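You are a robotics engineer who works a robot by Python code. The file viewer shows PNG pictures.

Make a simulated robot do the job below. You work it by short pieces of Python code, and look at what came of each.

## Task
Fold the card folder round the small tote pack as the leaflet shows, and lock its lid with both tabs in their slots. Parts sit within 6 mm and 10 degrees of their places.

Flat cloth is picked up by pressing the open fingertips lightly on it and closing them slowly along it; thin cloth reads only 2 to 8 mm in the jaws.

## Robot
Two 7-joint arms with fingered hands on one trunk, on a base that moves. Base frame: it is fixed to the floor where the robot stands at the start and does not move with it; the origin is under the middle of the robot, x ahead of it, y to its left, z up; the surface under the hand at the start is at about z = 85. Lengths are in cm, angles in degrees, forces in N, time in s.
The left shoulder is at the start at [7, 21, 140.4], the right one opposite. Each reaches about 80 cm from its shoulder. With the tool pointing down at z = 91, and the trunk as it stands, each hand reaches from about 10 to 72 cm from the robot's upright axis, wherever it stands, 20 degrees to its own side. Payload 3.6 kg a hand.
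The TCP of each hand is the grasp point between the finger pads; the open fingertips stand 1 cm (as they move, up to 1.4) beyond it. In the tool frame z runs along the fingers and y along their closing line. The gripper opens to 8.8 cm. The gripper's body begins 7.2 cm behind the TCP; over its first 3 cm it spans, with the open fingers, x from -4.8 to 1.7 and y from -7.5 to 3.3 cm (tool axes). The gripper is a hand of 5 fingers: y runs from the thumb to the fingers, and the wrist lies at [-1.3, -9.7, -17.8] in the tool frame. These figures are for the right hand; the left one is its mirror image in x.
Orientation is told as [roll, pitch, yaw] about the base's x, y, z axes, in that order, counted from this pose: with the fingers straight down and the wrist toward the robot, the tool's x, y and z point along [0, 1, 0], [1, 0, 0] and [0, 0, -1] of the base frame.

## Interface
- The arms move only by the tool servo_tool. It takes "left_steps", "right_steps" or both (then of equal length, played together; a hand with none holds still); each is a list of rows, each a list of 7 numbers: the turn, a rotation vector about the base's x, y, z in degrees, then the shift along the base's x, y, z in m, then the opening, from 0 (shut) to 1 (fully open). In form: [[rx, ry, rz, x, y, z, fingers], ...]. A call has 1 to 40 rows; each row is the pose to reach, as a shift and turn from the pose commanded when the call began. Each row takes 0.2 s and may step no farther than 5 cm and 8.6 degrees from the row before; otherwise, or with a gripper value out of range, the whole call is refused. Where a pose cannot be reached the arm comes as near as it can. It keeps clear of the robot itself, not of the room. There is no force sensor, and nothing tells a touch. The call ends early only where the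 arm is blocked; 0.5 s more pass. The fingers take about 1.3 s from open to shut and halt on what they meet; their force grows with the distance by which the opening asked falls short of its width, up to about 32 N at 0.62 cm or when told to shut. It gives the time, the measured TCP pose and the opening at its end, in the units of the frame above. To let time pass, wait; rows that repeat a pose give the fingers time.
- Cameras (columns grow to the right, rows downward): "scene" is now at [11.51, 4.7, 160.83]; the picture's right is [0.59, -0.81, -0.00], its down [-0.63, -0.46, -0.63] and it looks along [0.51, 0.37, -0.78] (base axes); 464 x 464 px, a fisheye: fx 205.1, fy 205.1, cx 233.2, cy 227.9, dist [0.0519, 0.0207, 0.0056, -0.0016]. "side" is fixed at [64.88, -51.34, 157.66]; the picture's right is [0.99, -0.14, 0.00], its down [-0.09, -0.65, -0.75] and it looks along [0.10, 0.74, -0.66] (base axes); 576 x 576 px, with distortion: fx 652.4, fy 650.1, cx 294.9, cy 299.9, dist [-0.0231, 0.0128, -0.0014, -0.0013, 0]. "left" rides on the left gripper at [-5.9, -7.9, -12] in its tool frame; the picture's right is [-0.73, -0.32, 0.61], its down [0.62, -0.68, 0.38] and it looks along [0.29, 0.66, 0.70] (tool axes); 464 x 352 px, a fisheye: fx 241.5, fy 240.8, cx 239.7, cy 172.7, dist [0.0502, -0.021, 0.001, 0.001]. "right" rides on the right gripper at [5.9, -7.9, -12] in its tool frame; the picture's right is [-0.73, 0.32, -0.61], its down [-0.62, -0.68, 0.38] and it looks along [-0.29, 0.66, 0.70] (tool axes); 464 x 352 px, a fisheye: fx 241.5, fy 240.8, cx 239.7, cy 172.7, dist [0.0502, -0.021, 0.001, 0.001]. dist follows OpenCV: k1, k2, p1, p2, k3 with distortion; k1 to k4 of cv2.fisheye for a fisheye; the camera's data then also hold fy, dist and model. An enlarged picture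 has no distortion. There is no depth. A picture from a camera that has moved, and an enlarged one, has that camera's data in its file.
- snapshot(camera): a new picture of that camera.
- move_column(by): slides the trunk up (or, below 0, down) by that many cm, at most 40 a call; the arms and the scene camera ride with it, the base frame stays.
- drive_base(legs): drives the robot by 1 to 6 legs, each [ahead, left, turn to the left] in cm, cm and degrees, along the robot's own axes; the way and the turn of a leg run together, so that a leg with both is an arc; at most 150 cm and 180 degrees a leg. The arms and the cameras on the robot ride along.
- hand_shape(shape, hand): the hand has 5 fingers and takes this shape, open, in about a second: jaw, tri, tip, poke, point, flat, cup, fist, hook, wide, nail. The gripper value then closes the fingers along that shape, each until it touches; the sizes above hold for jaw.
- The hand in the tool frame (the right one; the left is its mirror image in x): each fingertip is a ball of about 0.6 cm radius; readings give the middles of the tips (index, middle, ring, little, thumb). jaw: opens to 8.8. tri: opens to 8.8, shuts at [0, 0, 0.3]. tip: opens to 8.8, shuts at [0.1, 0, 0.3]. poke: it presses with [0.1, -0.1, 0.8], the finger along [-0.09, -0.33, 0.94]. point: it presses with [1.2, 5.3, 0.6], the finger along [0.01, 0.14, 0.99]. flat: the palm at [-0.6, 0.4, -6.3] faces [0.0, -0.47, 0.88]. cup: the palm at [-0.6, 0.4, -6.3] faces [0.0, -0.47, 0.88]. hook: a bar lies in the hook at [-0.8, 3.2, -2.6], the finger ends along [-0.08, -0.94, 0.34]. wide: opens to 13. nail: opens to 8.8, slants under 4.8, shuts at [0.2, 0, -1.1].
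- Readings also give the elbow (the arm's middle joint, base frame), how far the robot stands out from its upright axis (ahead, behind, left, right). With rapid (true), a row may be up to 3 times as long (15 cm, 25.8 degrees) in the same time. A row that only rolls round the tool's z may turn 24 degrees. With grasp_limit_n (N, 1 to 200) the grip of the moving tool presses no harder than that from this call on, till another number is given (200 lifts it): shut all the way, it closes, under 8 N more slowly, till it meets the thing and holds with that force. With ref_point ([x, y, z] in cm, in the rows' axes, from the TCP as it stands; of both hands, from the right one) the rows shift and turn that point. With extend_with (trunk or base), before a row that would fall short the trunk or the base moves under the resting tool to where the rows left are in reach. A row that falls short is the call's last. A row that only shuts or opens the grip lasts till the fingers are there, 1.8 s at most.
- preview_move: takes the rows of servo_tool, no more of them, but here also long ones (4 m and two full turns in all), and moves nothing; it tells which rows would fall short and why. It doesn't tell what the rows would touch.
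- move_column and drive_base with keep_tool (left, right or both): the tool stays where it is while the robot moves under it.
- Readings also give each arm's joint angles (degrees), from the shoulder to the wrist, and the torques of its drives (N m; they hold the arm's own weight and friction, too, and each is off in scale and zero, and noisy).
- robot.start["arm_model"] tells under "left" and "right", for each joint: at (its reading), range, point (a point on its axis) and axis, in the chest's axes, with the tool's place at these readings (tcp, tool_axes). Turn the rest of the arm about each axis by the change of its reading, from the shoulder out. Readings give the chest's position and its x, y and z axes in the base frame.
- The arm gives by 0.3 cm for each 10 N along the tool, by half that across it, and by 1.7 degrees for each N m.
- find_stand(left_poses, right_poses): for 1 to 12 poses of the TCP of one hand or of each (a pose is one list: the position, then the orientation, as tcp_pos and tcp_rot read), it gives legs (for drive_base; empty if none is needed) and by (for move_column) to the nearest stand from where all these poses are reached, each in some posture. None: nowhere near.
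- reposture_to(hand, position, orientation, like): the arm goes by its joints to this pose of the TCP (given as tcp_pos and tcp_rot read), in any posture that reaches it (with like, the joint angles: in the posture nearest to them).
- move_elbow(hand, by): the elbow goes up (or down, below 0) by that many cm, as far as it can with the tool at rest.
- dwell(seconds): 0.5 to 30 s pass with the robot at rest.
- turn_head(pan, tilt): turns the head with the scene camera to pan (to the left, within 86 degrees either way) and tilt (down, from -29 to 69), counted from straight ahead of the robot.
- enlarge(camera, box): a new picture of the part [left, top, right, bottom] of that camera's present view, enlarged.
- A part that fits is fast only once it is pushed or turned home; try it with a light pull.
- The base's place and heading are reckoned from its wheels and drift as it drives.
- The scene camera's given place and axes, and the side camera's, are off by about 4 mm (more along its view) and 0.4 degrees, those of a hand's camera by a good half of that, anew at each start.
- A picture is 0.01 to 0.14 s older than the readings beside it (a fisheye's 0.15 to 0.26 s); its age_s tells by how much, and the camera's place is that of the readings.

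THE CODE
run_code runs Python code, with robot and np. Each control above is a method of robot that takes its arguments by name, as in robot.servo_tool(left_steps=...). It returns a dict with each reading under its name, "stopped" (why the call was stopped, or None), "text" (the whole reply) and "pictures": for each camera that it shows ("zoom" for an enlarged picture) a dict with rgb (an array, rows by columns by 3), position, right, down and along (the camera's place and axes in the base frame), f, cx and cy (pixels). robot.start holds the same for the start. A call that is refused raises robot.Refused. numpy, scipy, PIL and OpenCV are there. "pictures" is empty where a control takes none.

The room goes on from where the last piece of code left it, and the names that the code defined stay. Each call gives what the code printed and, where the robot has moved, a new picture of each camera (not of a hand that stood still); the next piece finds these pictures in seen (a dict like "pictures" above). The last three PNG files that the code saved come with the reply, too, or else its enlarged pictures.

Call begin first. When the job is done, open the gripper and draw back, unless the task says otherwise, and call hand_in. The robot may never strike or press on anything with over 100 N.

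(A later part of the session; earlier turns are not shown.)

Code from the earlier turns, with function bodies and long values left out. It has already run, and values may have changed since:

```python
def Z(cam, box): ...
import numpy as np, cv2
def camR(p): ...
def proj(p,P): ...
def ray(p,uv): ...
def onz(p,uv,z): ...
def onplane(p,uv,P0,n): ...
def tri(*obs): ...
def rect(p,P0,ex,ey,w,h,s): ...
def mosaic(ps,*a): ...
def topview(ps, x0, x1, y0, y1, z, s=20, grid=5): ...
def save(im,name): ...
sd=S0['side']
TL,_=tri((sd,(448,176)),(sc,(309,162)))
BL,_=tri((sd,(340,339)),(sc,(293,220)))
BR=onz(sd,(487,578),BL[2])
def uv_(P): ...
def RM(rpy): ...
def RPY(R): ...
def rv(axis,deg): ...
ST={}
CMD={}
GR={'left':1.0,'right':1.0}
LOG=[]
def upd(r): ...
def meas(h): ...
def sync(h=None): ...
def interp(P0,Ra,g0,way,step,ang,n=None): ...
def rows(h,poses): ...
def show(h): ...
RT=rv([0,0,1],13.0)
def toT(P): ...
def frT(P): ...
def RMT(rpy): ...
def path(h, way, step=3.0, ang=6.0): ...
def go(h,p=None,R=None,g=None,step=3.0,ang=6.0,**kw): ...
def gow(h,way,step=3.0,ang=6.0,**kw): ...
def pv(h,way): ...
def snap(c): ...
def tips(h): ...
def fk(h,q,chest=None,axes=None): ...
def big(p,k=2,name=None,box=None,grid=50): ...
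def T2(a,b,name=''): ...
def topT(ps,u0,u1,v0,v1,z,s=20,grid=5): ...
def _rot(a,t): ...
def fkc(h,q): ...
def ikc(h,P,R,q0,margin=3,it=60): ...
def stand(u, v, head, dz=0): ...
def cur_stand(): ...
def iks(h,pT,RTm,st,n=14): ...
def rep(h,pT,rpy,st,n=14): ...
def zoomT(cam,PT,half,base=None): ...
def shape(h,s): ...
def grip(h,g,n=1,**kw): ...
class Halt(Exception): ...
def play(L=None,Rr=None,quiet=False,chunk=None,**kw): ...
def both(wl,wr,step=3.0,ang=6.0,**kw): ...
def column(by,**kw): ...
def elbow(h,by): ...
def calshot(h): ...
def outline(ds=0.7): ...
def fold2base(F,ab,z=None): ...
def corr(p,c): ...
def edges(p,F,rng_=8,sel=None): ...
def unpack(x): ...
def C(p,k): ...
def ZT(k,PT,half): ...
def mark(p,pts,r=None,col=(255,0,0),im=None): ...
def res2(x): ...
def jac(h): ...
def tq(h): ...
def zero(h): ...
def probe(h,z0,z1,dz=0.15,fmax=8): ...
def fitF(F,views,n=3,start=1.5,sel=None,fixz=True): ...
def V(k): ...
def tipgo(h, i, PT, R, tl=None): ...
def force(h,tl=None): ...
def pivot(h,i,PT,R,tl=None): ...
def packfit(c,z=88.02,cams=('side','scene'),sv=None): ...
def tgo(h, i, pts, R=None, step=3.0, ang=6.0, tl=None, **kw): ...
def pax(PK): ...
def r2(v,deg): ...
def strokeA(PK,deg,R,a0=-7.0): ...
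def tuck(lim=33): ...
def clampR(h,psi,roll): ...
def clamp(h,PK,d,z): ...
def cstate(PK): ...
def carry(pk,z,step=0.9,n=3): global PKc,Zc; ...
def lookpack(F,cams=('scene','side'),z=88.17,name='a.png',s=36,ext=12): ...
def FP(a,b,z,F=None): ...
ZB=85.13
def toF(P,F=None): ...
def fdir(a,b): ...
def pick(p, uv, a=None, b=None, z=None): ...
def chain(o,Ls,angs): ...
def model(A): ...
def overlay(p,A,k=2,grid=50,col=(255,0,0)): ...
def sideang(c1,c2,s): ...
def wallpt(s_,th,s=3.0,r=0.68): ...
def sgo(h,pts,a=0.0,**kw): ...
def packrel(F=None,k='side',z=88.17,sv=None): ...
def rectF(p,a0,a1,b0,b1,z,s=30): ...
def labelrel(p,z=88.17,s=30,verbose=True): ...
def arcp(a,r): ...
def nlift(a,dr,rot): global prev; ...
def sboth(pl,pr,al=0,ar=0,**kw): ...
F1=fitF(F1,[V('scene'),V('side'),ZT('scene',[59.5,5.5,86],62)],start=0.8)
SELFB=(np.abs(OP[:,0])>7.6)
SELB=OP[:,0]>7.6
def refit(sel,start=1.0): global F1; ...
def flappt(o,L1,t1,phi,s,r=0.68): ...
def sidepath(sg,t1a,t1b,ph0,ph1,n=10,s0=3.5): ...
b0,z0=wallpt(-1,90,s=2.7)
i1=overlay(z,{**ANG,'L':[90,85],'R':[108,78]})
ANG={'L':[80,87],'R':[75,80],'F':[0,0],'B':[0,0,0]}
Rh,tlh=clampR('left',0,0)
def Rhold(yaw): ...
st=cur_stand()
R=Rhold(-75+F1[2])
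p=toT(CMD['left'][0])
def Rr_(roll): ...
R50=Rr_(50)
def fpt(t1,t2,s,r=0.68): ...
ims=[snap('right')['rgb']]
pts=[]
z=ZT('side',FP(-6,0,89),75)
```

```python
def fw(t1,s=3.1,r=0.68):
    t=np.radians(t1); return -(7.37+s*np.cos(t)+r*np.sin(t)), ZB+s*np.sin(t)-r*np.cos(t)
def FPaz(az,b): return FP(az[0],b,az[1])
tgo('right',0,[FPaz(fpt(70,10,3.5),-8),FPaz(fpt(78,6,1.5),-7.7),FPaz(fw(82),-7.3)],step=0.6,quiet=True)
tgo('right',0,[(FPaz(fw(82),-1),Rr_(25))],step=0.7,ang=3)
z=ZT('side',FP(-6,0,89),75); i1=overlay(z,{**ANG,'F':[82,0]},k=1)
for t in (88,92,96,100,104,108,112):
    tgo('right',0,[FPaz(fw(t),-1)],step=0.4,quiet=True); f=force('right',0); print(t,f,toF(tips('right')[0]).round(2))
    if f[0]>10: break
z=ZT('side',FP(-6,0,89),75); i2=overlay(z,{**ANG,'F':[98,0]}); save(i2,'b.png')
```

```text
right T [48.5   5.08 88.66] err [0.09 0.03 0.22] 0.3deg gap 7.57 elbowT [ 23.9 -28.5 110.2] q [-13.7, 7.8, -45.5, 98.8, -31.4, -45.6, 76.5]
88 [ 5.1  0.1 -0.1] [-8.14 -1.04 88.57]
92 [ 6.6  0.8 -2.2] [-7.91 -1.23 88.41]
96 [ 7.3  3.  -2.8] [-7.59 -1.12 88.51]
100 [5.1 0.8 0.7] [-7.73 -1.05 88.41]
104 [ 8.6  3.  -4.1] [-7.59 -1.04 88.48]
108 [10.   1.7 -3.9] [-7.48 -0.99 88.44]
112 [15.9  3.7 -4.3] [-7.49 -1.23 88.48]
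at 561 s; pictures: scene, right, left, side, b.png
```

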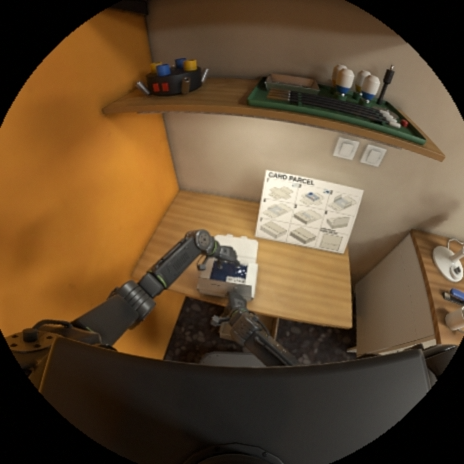

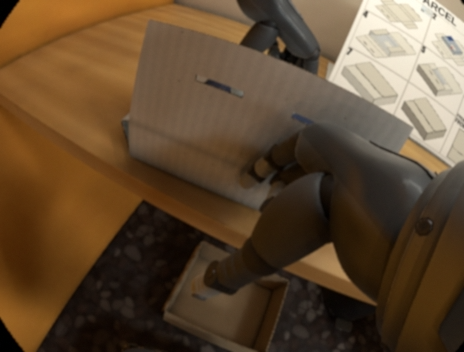

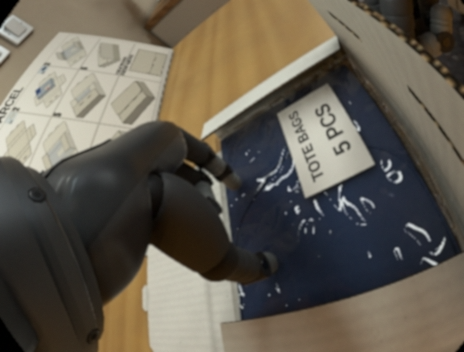

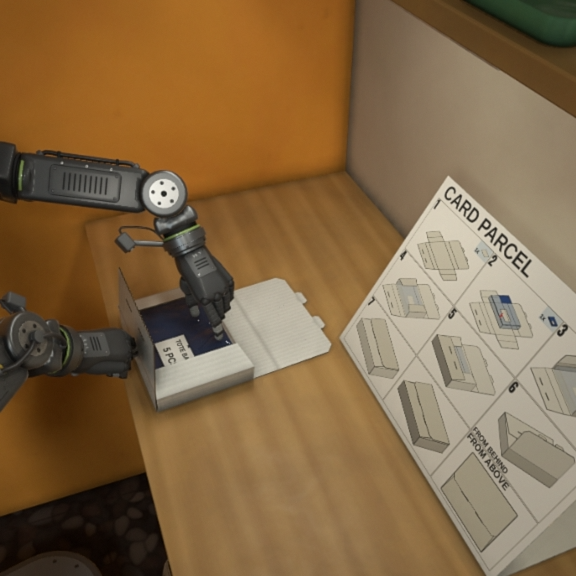

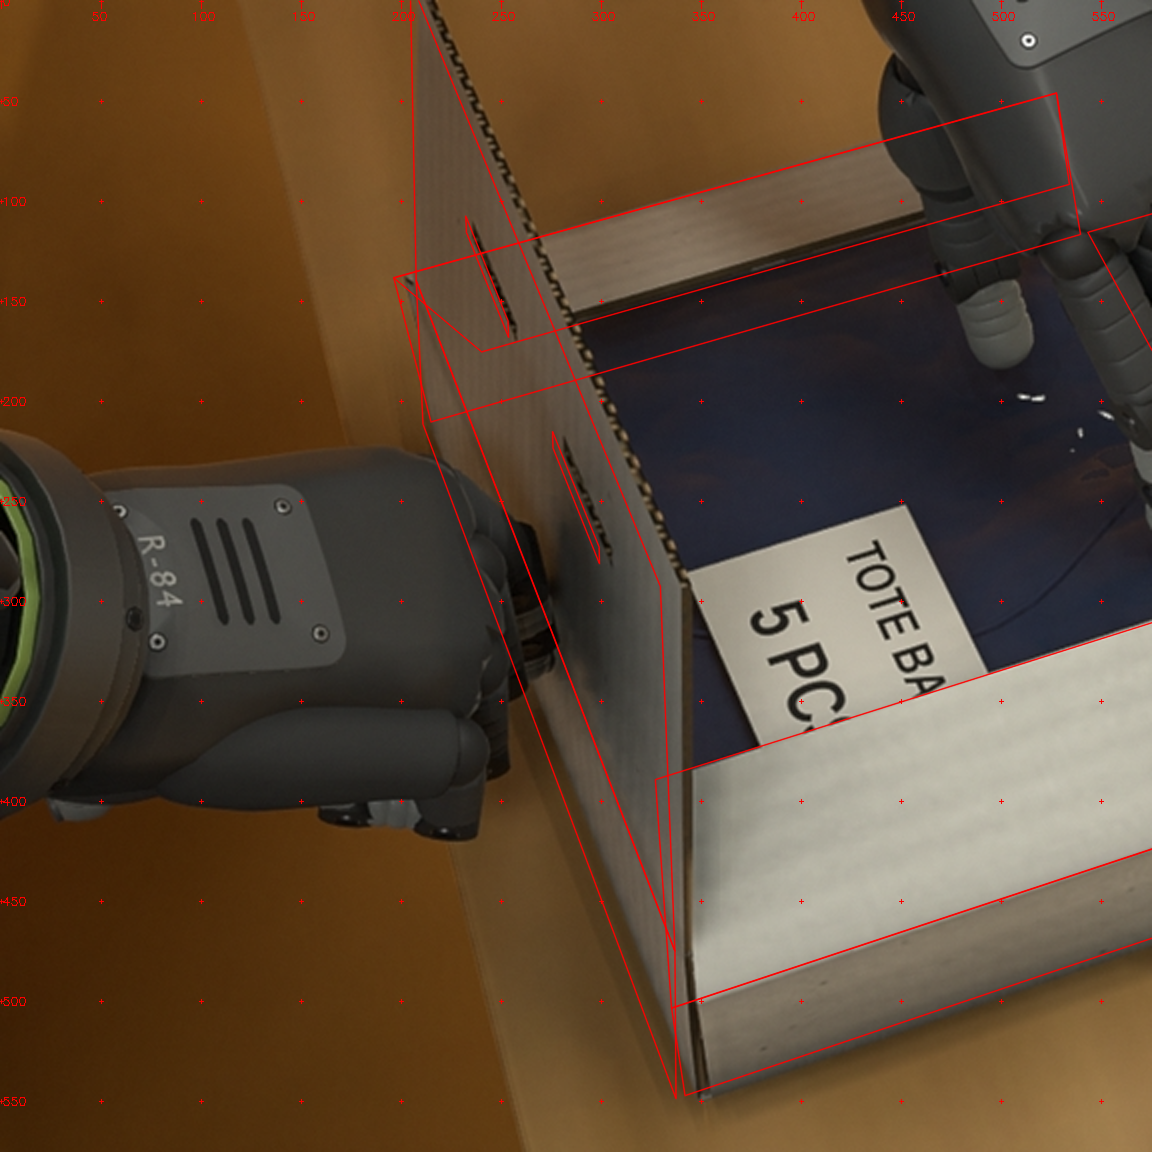

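```python
tgo('right',0,[FPaz(fw(90),-1),FPaz(fw(70),-1),FP(-11.5,-1,87.8)],step=0.5)
exL=(BR-BL)/np.linalg.norm(BR-BL); eyL=(BL-TL); eyL-=exL*(eyL@exL); eyL/=np.linalg.norm(eyL); O=TL-exL-eyL
def leaf(x0,y0,x1,y1,k=5):
    c=proj(sd,O+exL*(x0+x1)/72+eyL*(y0+y1)/72); x=int(np.clip(c[0]-40,0,496)); y=int(np.clip(c[1]-40,0,496))
    zz=Z('side',[x,y,x+80,y+80])
    return mosaic([sd,zz],O+exL*x0/36+eyL*y0/36,exL,eyL,(x1-x0)/36,(y1-y0)/36,36*k)
save(leaf(1180,450,1470,640),'a.png'); save(leaf(140,830,440,980),'b.png'); save(leaf(1100,920,1450,1010,4),'c.png')
```

```text
right T [45.84  4.77 88.07] err [-0.07 -0.13 -0.05] 0.3deg gap 8.06 elbowT [ 21.9 -28.7 110.5] q [-17.3, 8.0, -46.4, 99.2, -36.1, -44.2, 79.3]
at 565 s; pictures: scene, right, side, a.png, b.png, c.png
```

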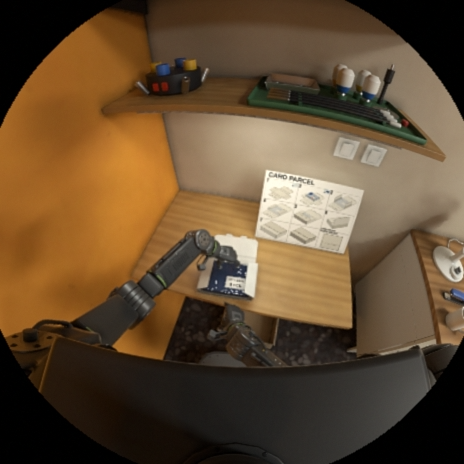

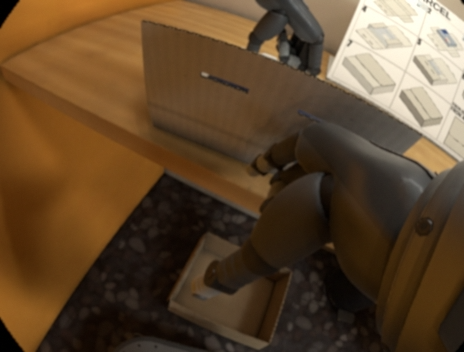

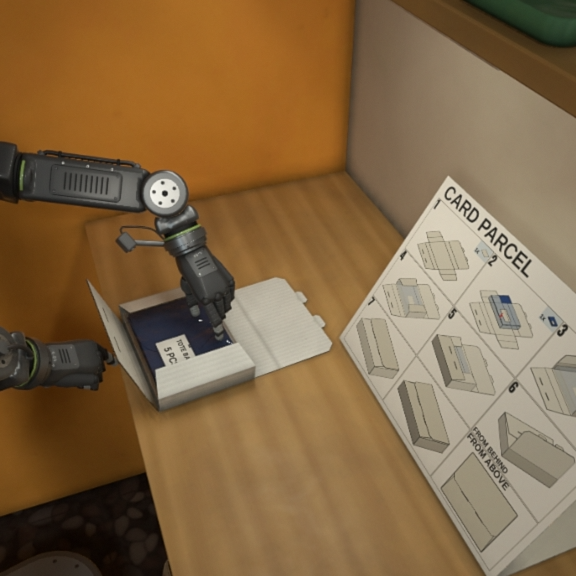

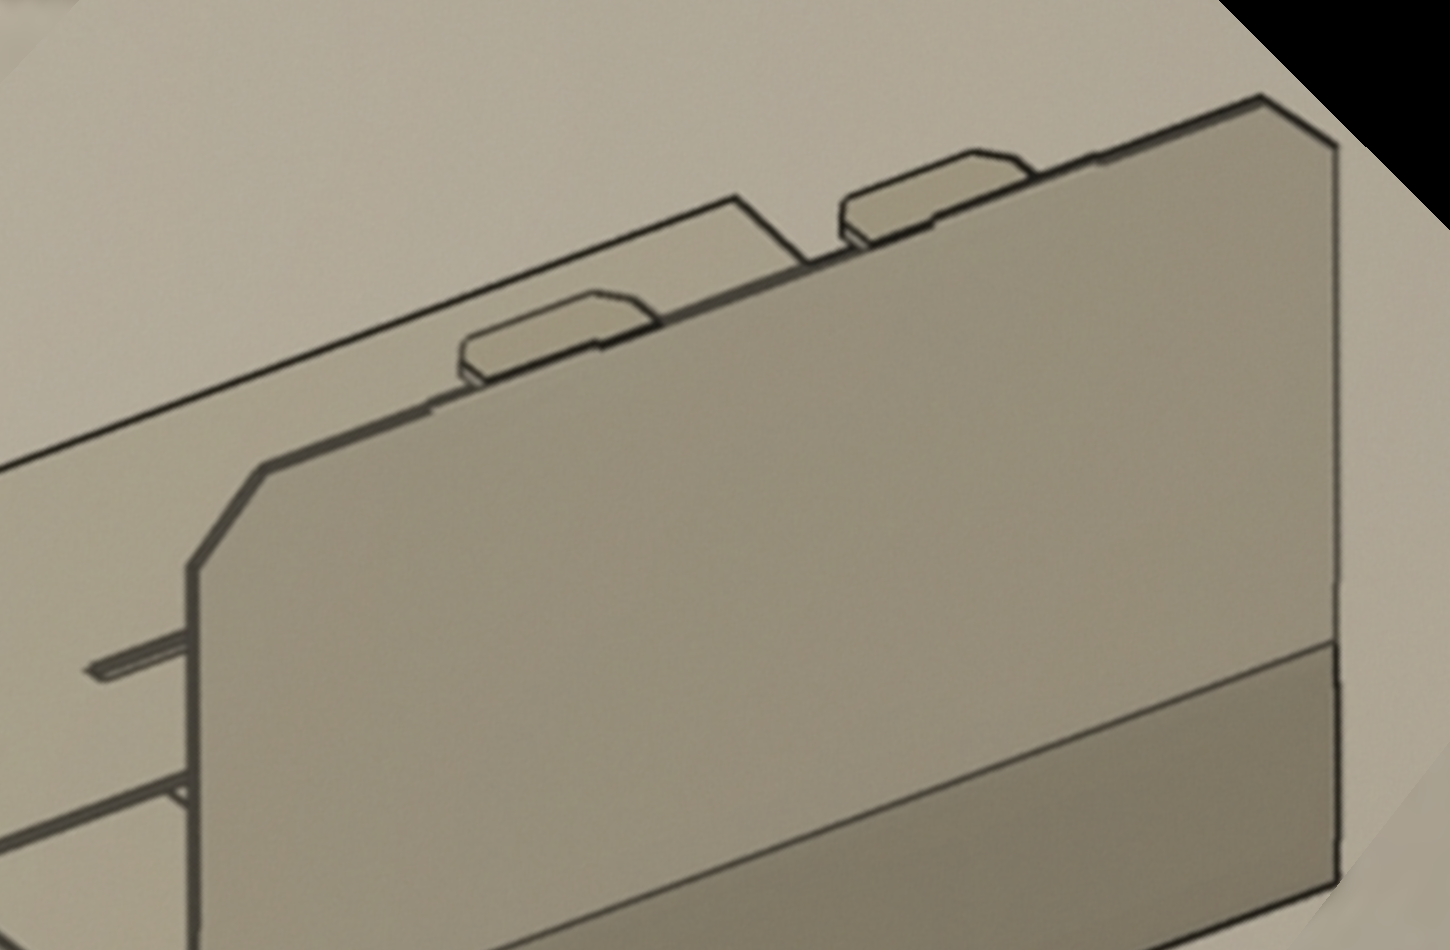

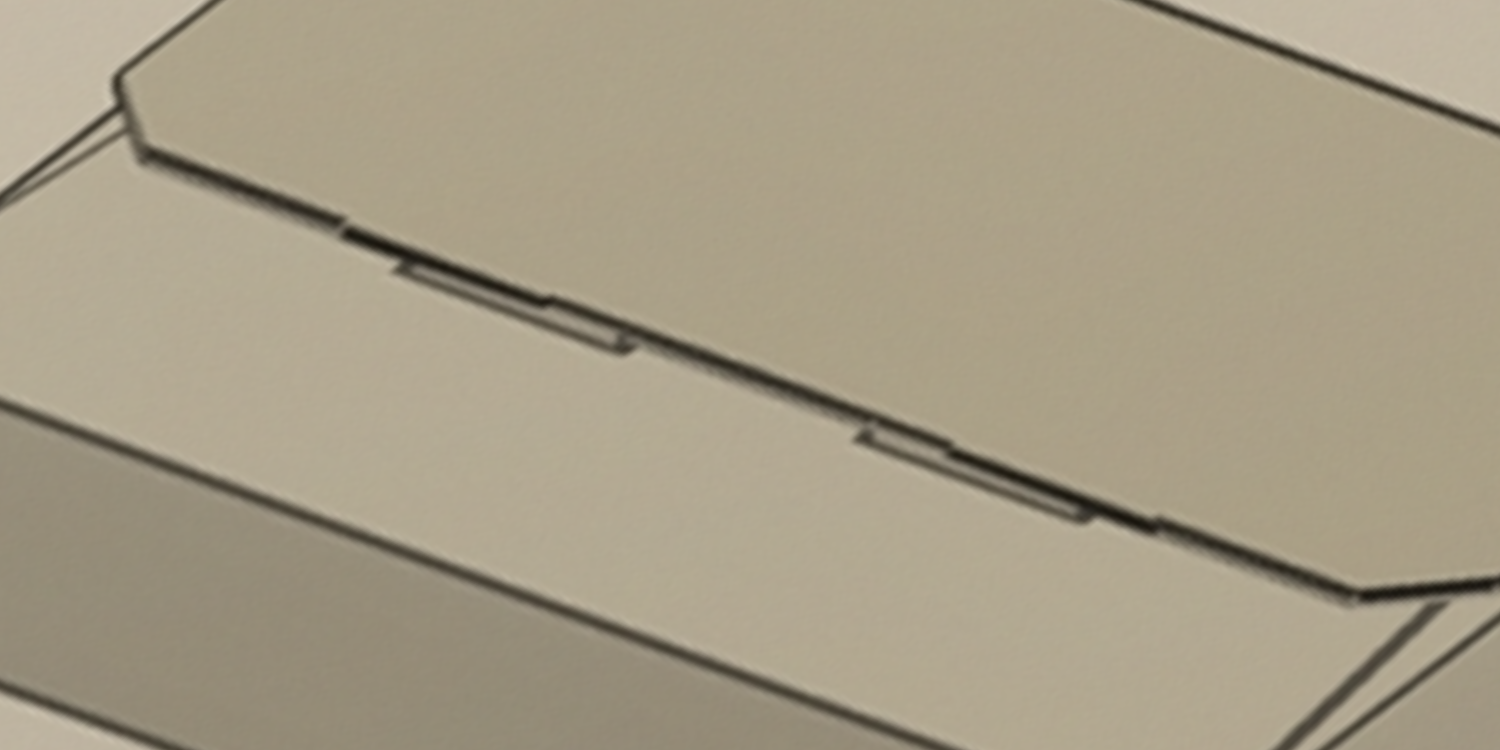

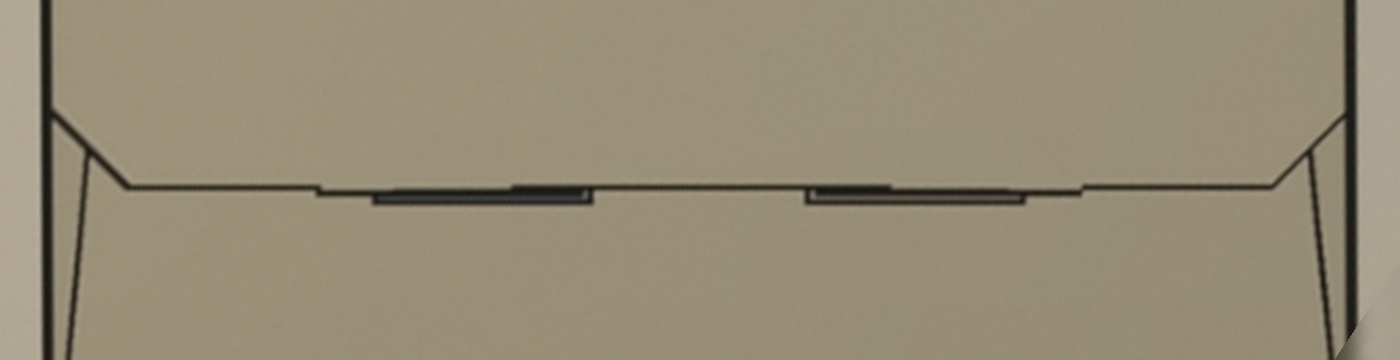

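```python
refit(SELB)
z=ZT('side',FP(-6,0,89),75); i1=overlay(z,{**ANG,'F':[60,2]},k=1)
pts=[]
for k in np.linspace(0,1,14):
    t1=np.interp(k,[0,0.3,1],[62,88,86]); ph=np.interp(k,[0,0.3,1],[64,102,181]); s=4.9-0.6*np.radians(ph-64)
    pts.append(FPaz(fpt(t1,ph-t1,s),-0.5))
print(np.round([toF(p) for p in pts],2))
tgo('right',0,[FP(-13.5,-0.5,90),pts[0]+fdir(-0.8,0)],step=1,quiet=True); zero('right')
tgo('right',0,pts,step=0.7); print(force('right',0),toF(tips('right')[0]).round(2))
z=ZT('side',FP(-4,0,89),75); save(overlay(z,{**ANG,'L':[88,90],'R':[88,90],'F':[88,92]}),'b.png'); save(i1,'a.png')
```

```text
folder [61.24  6.97  4.66] res 0.040 140
[[-11.96  -0.5   92.68]
 [-10.78  -0.5   93.18]
 [ -9.57  -0.5   93.49]
 [ -8.33  -0.5   93.62]
 [ -7.17  -0.5   93.56]
 [ -6.54  -0.5   93.37]
 [ -5.95  -0.5   93.09]
 [ -5.43  -0.5   92.74]
 [ -4.98  -0.5   92.31]
 [ -4.6   -0.5   91.83]
 [ -4.31  -0.5   91.31]
 [ -4.1   -0.5   90.76]
 [ -3.99  -0.5   90.2 ]
 [ -3.96  -0.5   89.64]]
right T [52.69  5.93 89.99] err [0.07 0.07 0.18] 0.6deg gap 7.73 elbowT [ 27.7 -28.1 109.6] q [-6.1, 8.5, -46.6, 97.3, -25.2, -48.6, 75.4]
[ 6.   1.4 -6.2] [-3.44 -0.45 90.07]
at 571 s; pictures: scene, right, side, b.png, a.png
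```

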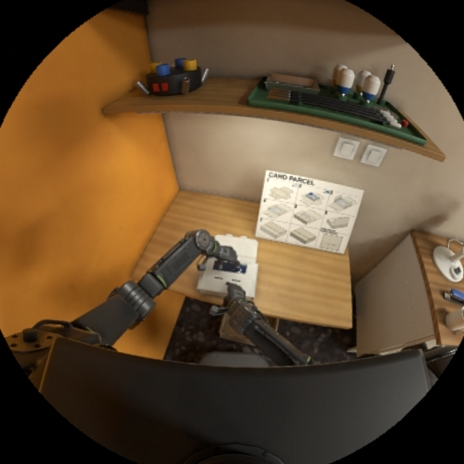

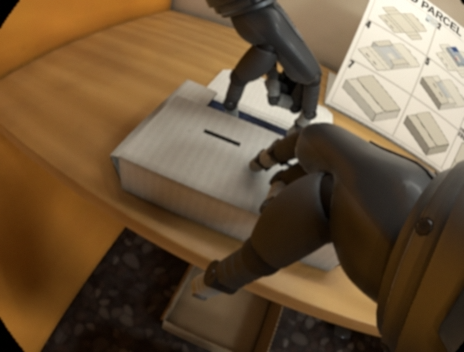

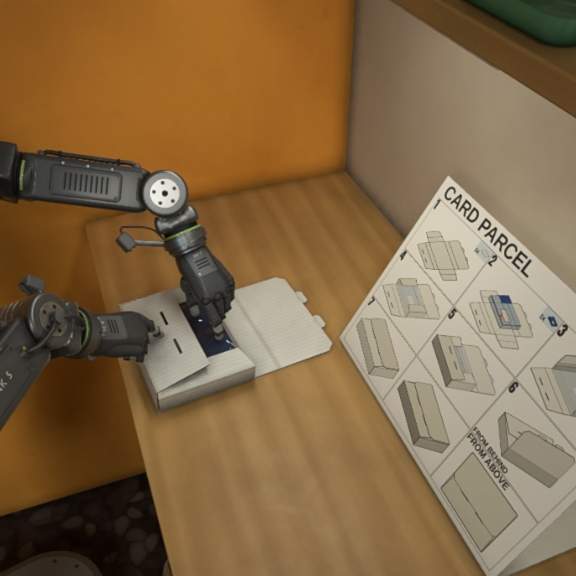

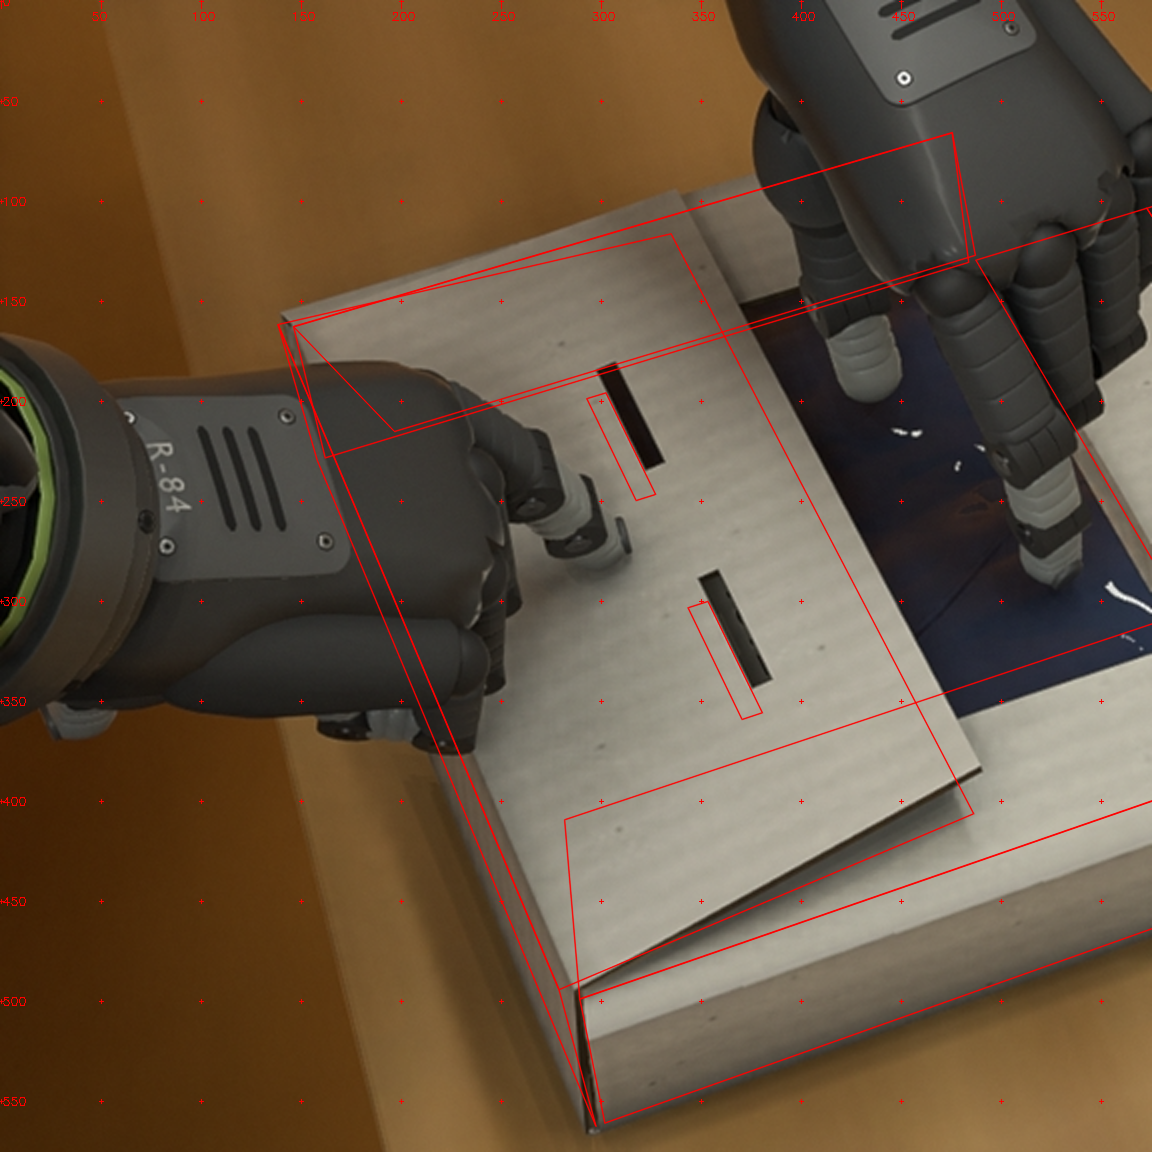

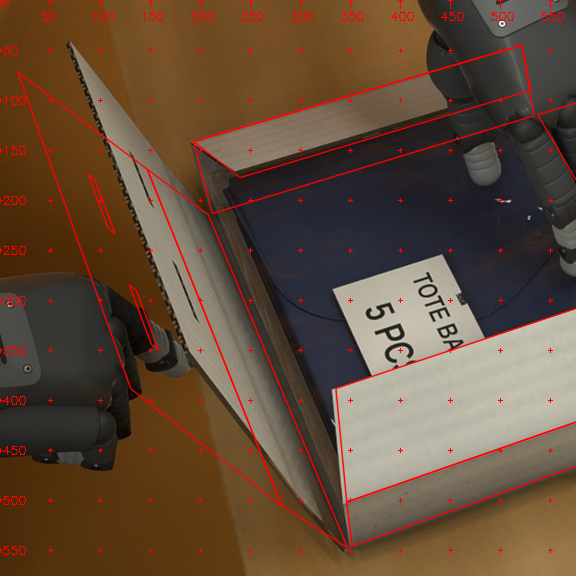

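```python
tgo('right',0,[FP(-4.3,-0.5,89.35),FP(-4.7,-0.5,89.1),FP(-5.2,-0.5,89.0)],step=0.2); print(force('right',0),toF(tips('right')[0]).round(2))
z=ZT('side',FP(-3,0,89),75); save(overlay(z,{**ANG,'L':[88,90],'R':[88,90],'F':[82,98]}),'b.png')
```

```text
right T [51.13  5.77 89.42] err [0.19 0.03 0.45] 1.5deg gap 7.66 elbowT [ 26.4 -27.9 109.9] q [-8.8, 8.1, -46.7, 97.3, -29.3, -46.7, 77.3]
[  2.2   2.3 -14.2] [-5.55 -0.36 89.43]
at 574 s; pictures: scene, right, side, b.png
```

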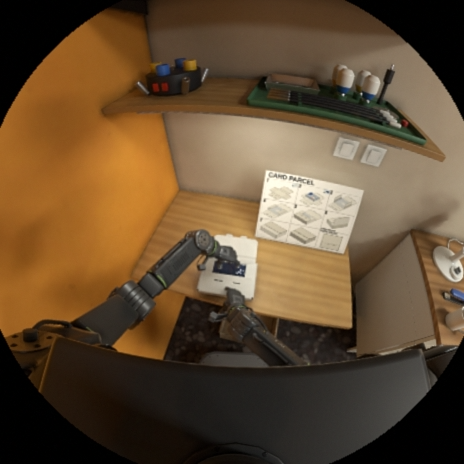

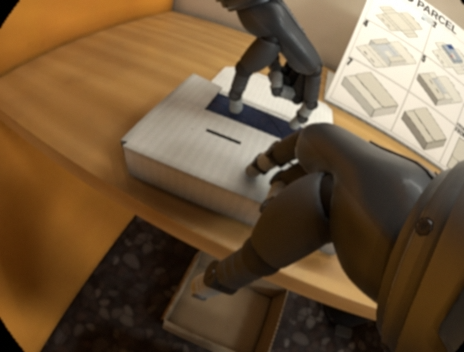

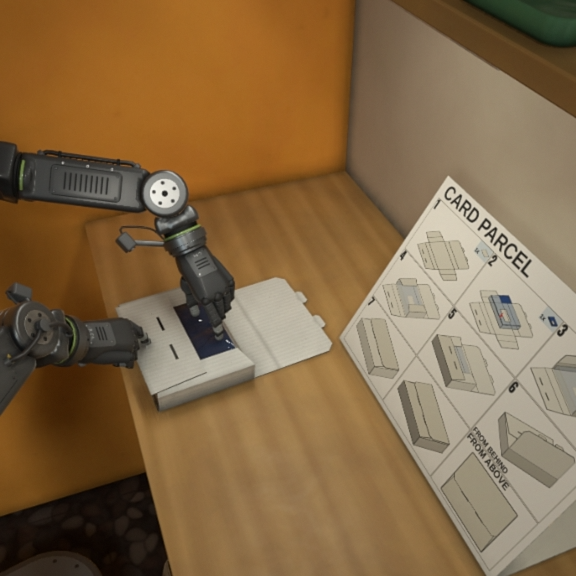

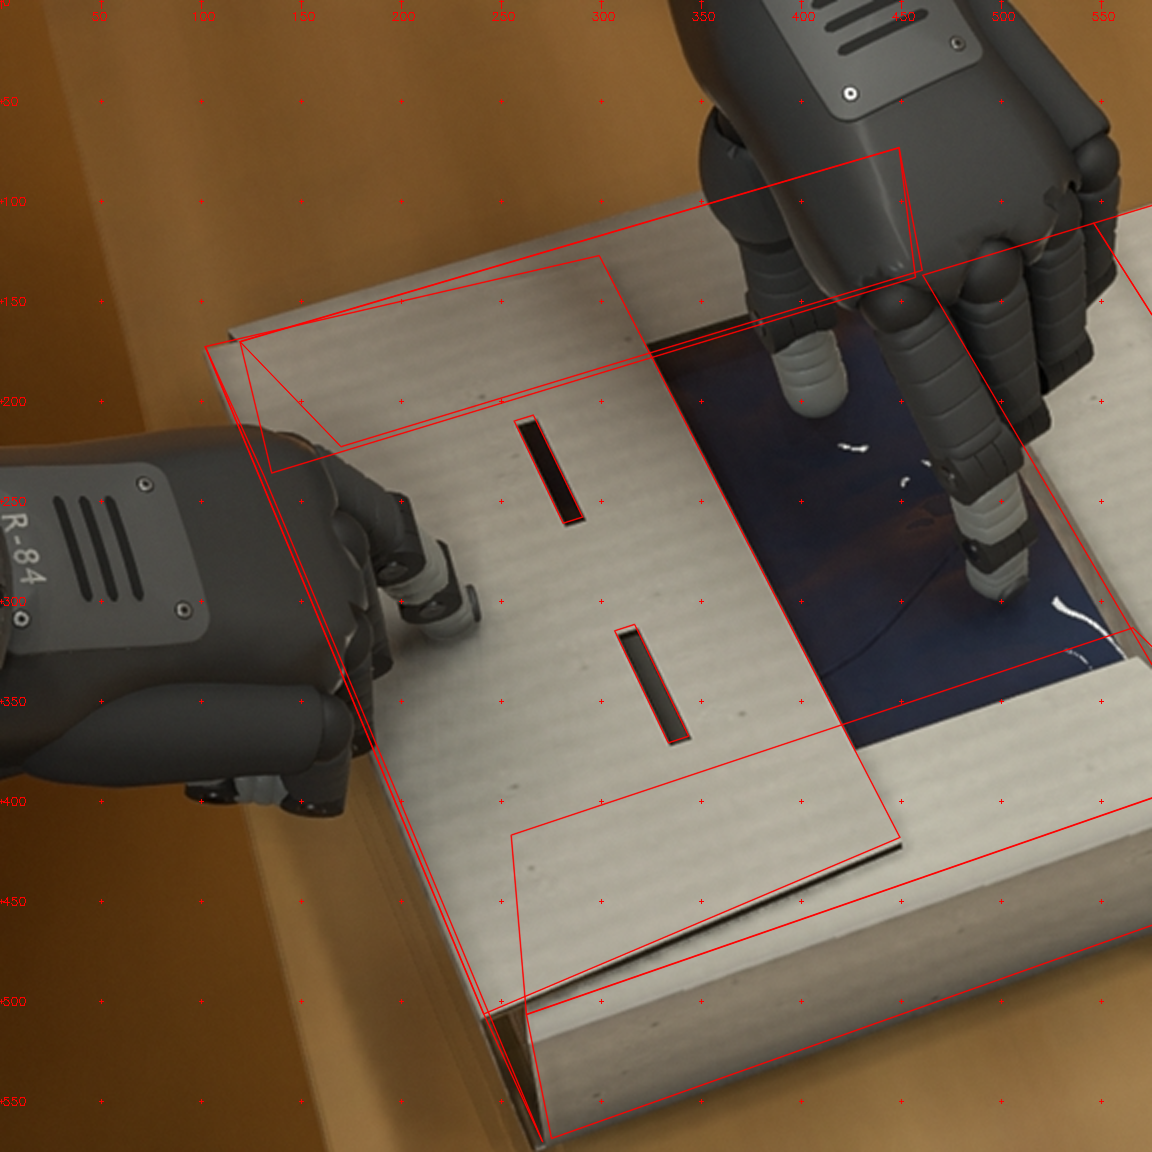

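```python
tgo('right',0,[FP(-6.1,-0.5,88.95)],step=0.2); print(force('right',0),toF(tips('right')[0]).round(2))
z=ZT('side',FP(-3,0,89),75); i1=overlay(z,{**ANG,'L':[82,96],'R':[82,96],'F':[68,110]},k=1)
robot.dwell(seconds=2)
tgo('right',0,[FP(-6.0,-0.5,90),FP(-6.5,-0.5,92),FP(-8,-3,95),FP(-8,-14,96)],step=0.8)
z=ZT('side',FP(-3,0,89),75); i2=overlay(z,{**ANG,'F':[72,78]},k=1); save(np.hstack([i1,i2]),'a.png')
```

```text
right T [50.76  5.68 89.55] err [0.17 0.1  0.49] 1.4deg gap 7.74 elbowT [ 26. -28. 110.] q [-9.3, 8.4, -46.8, 97.9, -29.3, -46.8, 77.1]
[-1.1 -1.7 -9.9] [-6.17 -0.51 89.45]
right T [50.15 -7.97 96.25] err [ 0.12 -0.04  0.05] 0.1deg gap 7.82 elbowT [ 25.2 -41.9 114.7] q [-19.7, 33.4, -37.8, 126.3, -13.8, -51.5, 74.3]
at 585 s; pictures: scene, right, side, a.png
```

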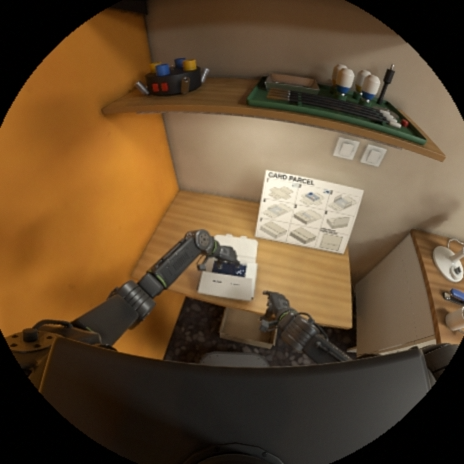

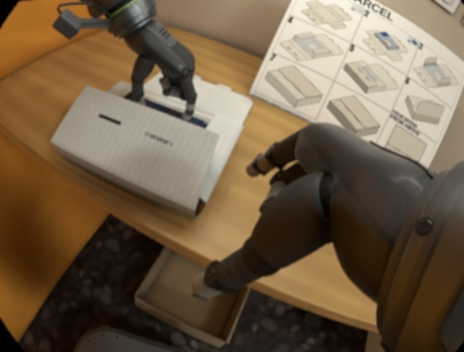

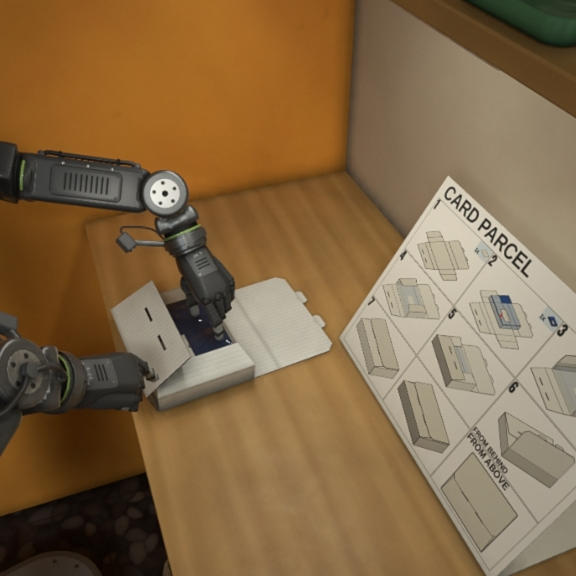

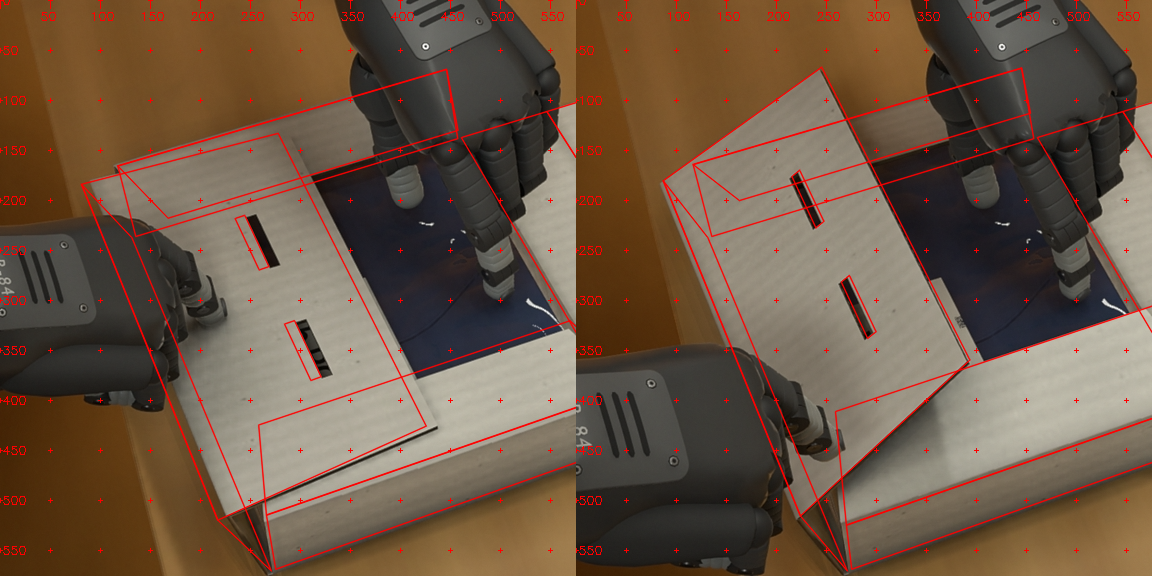

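```python
ANG['F']=[72,78]
p=toT(CMD['left'][0]); go('left',p+[0,0,1.2],step=0.3,quiet=True); go('left',p+[1,0,8],quiet=True)
go('left',FP(0,17,97),RMT([-15,0,-20]),ang=5)
grip('left',0.85); grip('right',0.85)
CL={'left':clampR('left',0,-28),'right':clampR('right',0,28)}
refit(SELB); labelrel(ZT('side',FP(-2,-3.5,88),48))
sboth([(16,94),(14,87),(11.6,86.7)],[(-16,94),(-14,87),(-11.6,86.7)],step=2); zero('left'); zero('right')
for d in np.arange(11.0,9.9,-0.15):
    sboth([(d,86.7)],[(-d,86.7)],quiet=True); f=force('left'),force('right'); print('%.2f'%d,*f)
    if min(-f[0][1],f[1][1])>6: break
DD=d
```

```text
left T [59.78 23.65 96.97] err [-0.08 -0.26 -0.03] 0.1deg gap 6.08 elbowT [ 23.5  33.  114.7] q [8.8, 32.8, -16.6, 94.0, 58.4, -60.9, -16.4]
folder [61.23  6.97  4.67] res 0.070 179
pack offset [-0.09 -0.08 -1.05] score 310
left T [60.09 18.91 87.09] err [-0.22  0.19  0.13] 0.5deg gap 7.52 elbowT [ 21.7  25.8 111. ] q [1.7, 18.7, -13.9, 79.6, 51.7, -40.9, -6.2]
right T [62.38 -4.75 87.16] err [ 0.1  -0.07  0.23] 0.4deg gap 7.36 elbowT [ 34. -35. 112.] q [2.4, 24.3, -40.5, 89.8, 2.4, -32.5, 65.4]
11.00 [ 0.5 -0.3 -0.5] [-0.1  0.2  0.5]
10.85 [ 0.9 -0.4 -0.8] [-0.1  0.4  0.2]
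10.70 [ 1.6 -1.1 -1.5] [-0.6  0.2  0.9]
10.55 [-0.6 -1.1  0.1] [-2.5 -1.4  3.3]
10.40 [ 1.4 -1.7 -1.1] [-0.3  1.5 -0.3]
10.25 [ 0.8 -2.4 -0.8] [ 0.5  2.3 -0.4]
10.10 [ 0.7 -3.5 -0.1] [-2.1  2.   1.5]
9.95 [-6.4 -9.1  3.1] [-1.   8.6 -1.2]
at 604 s; pictures: scene, right, left, side, 823_zoom.png, 824_zoom.png, 825_zoom.png
```

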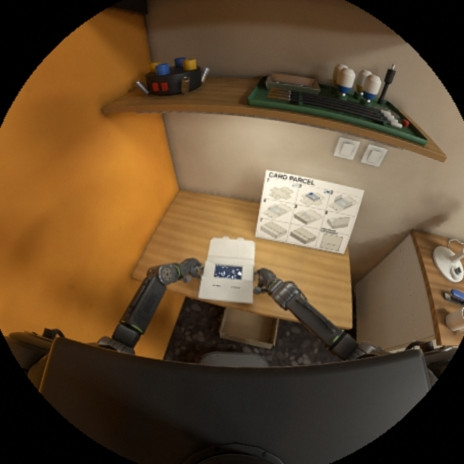

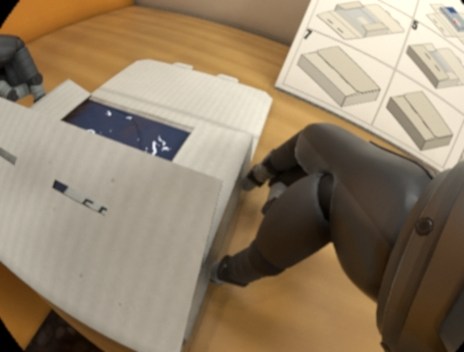

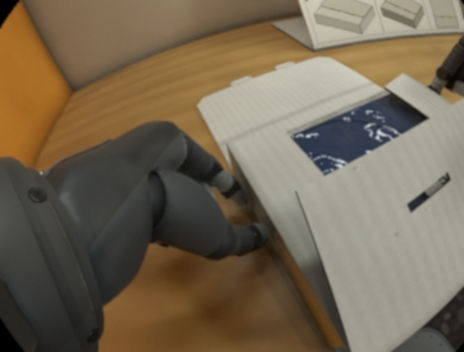

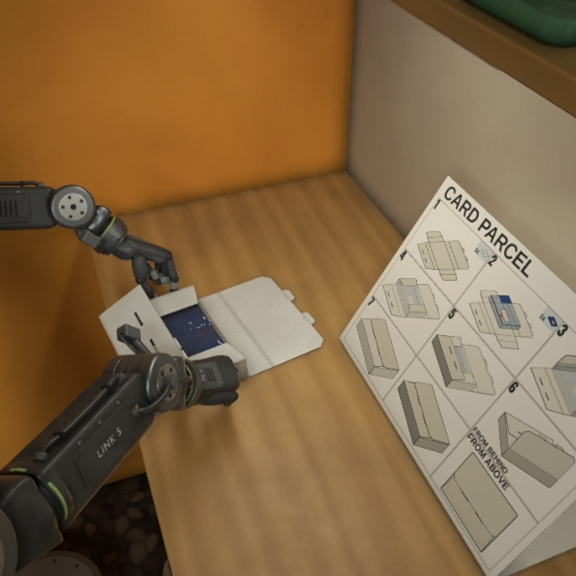

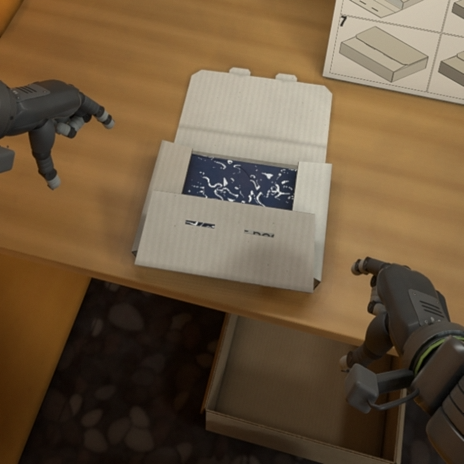

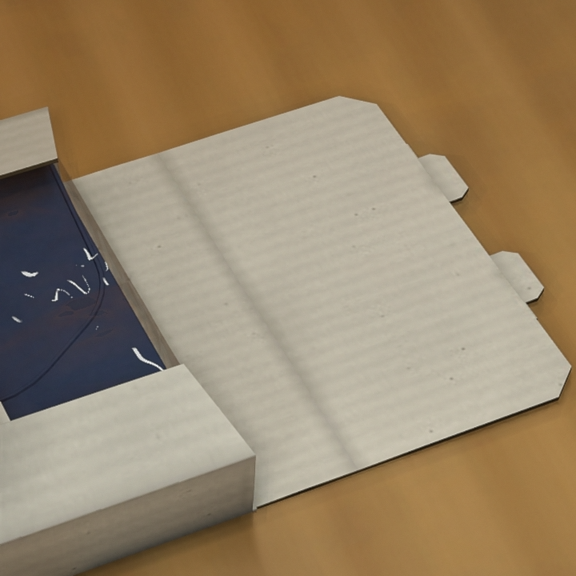

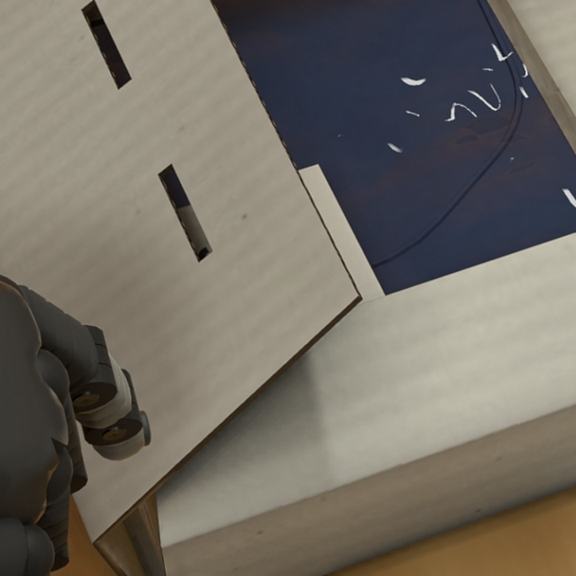

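```python
print(LOG[-1]); print(GR)
print([ [l for l in t.split('\n') if 'left_finger_gap' in l][0] for t in LOG[-10:]])
sboth([(11.0,86.7),(13,87)],[(-11,86.7),(-13,87)],step=0.5)
print(ST['left_fingertips'])
refit(SELB,start=2.5)
```

```text
time_s: 603.8
left_tcp_pos: [54.94, 30.55, 87.1]
left_tcp_rot: [-27.8, -0.3, 17.7]
left_finger_gap: 0.93
left_shape: tip
left_fingertips: [[0.0, 1.57, 0.52], [0.66, -0.34, -4.31], [2.06, -0.57, -4.86], [2.97, -0.73, -5.41], [-0.1, -0.88, 0.25]]
left_joint angles: [1.5, 16.9, -14.3, 80.5, 47.7, -40.6, -3.4]
left_joint torques: [2.45, -3.59, -1.92, 4.76, 1.9, -1.19, 0.11]
left_elbow: [15.8, 29.19, 110.8]
right_tcp_pos: [61.43, 10.6, 87.09]
right_tcp_rot: [28.0, -0.8, 17.6]
right_finger_gap: 7.6
right_shape: tip
right_fingertips: [[-0.13, 3.38, 0.62], [-0.71, -0.37, -4.41], [-1.94, -0.62, -4.91], [-2.98, -0.68, -5.51], [-0.73, -3.52, 0.25]]
right_joint angles: [3.6, 23.0, -42.0, 89.0, 1.0, -33.2, 67.1]
right_joint torques: [6.09, -2.96, -0.44, 5.98, 0.62, 1.44, 0.25]
right_elbow: [41.4, -25.48, 111.61]
left joints allow a turn about the tool's z of: [80.0, -60.0]
right joints allow a turn about the tool's z of: [70.0, -330.0]
trunk travel left (down, up): [-94.0, 0.0]
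robot x, y, heading: [18.34, -2.17, 24.8]
stands out: [51.0, 26.7, 35.7, 38.9]
chest position: [18.53, -1.77, 140.38]
chest axes: [[0.9084, 0.4181, -0.0015], [-0.4181, 0.9084, -0.0002], [0.0013, 0.0008, 1.0]]
head pan, tilt: [2.1, 52.0]
{'left': 0.85, 'right': 0.85}
['left_finger_gap: 7.52', 'left_finger_gap: 7.52', 'left_finger_gap: 7.52', 'left_finger_gap: 7.52', 'left_finger_gap: 7.52', 'left_finger_gap: 7.52', 'left_finger_gap: 7.44', 'left_finger_gap: 7.38', 'left_finger_gap: 7.41', 'left_finger_gap: 0.93']
left T [60.09 20.17 87.22] err [-0.11  0.06 -0.04] 0.3deg gap 7.67 elbowT [ 21.8  26.3 111.7] q [2.2, 20.0, -13.5, 79.2, 53.5, -41.3, -7.0]
right T [62.22 -6.11 87.31] err [-0.18 -0.03  0.08] 0.2deg gap 7.4 elbowT [ 34.4 -36.6 112.2] q [2.4, 27.3, -41.3, 91.0, 3.9, -31.5, 66.7]
[[-0.05, 4.32, 0.41], [0.58, -0.21, -3.97], [2.07, -0.59, -4.63], [3.03, -0.71, -5.18], [0.05, -4.43, 0.29]]
folder [60.41  7.18  4.52] res 0.075 180
at 607 s; pictures: scene, right, left, side, 840_zoom.png, 841_zoom.png
```

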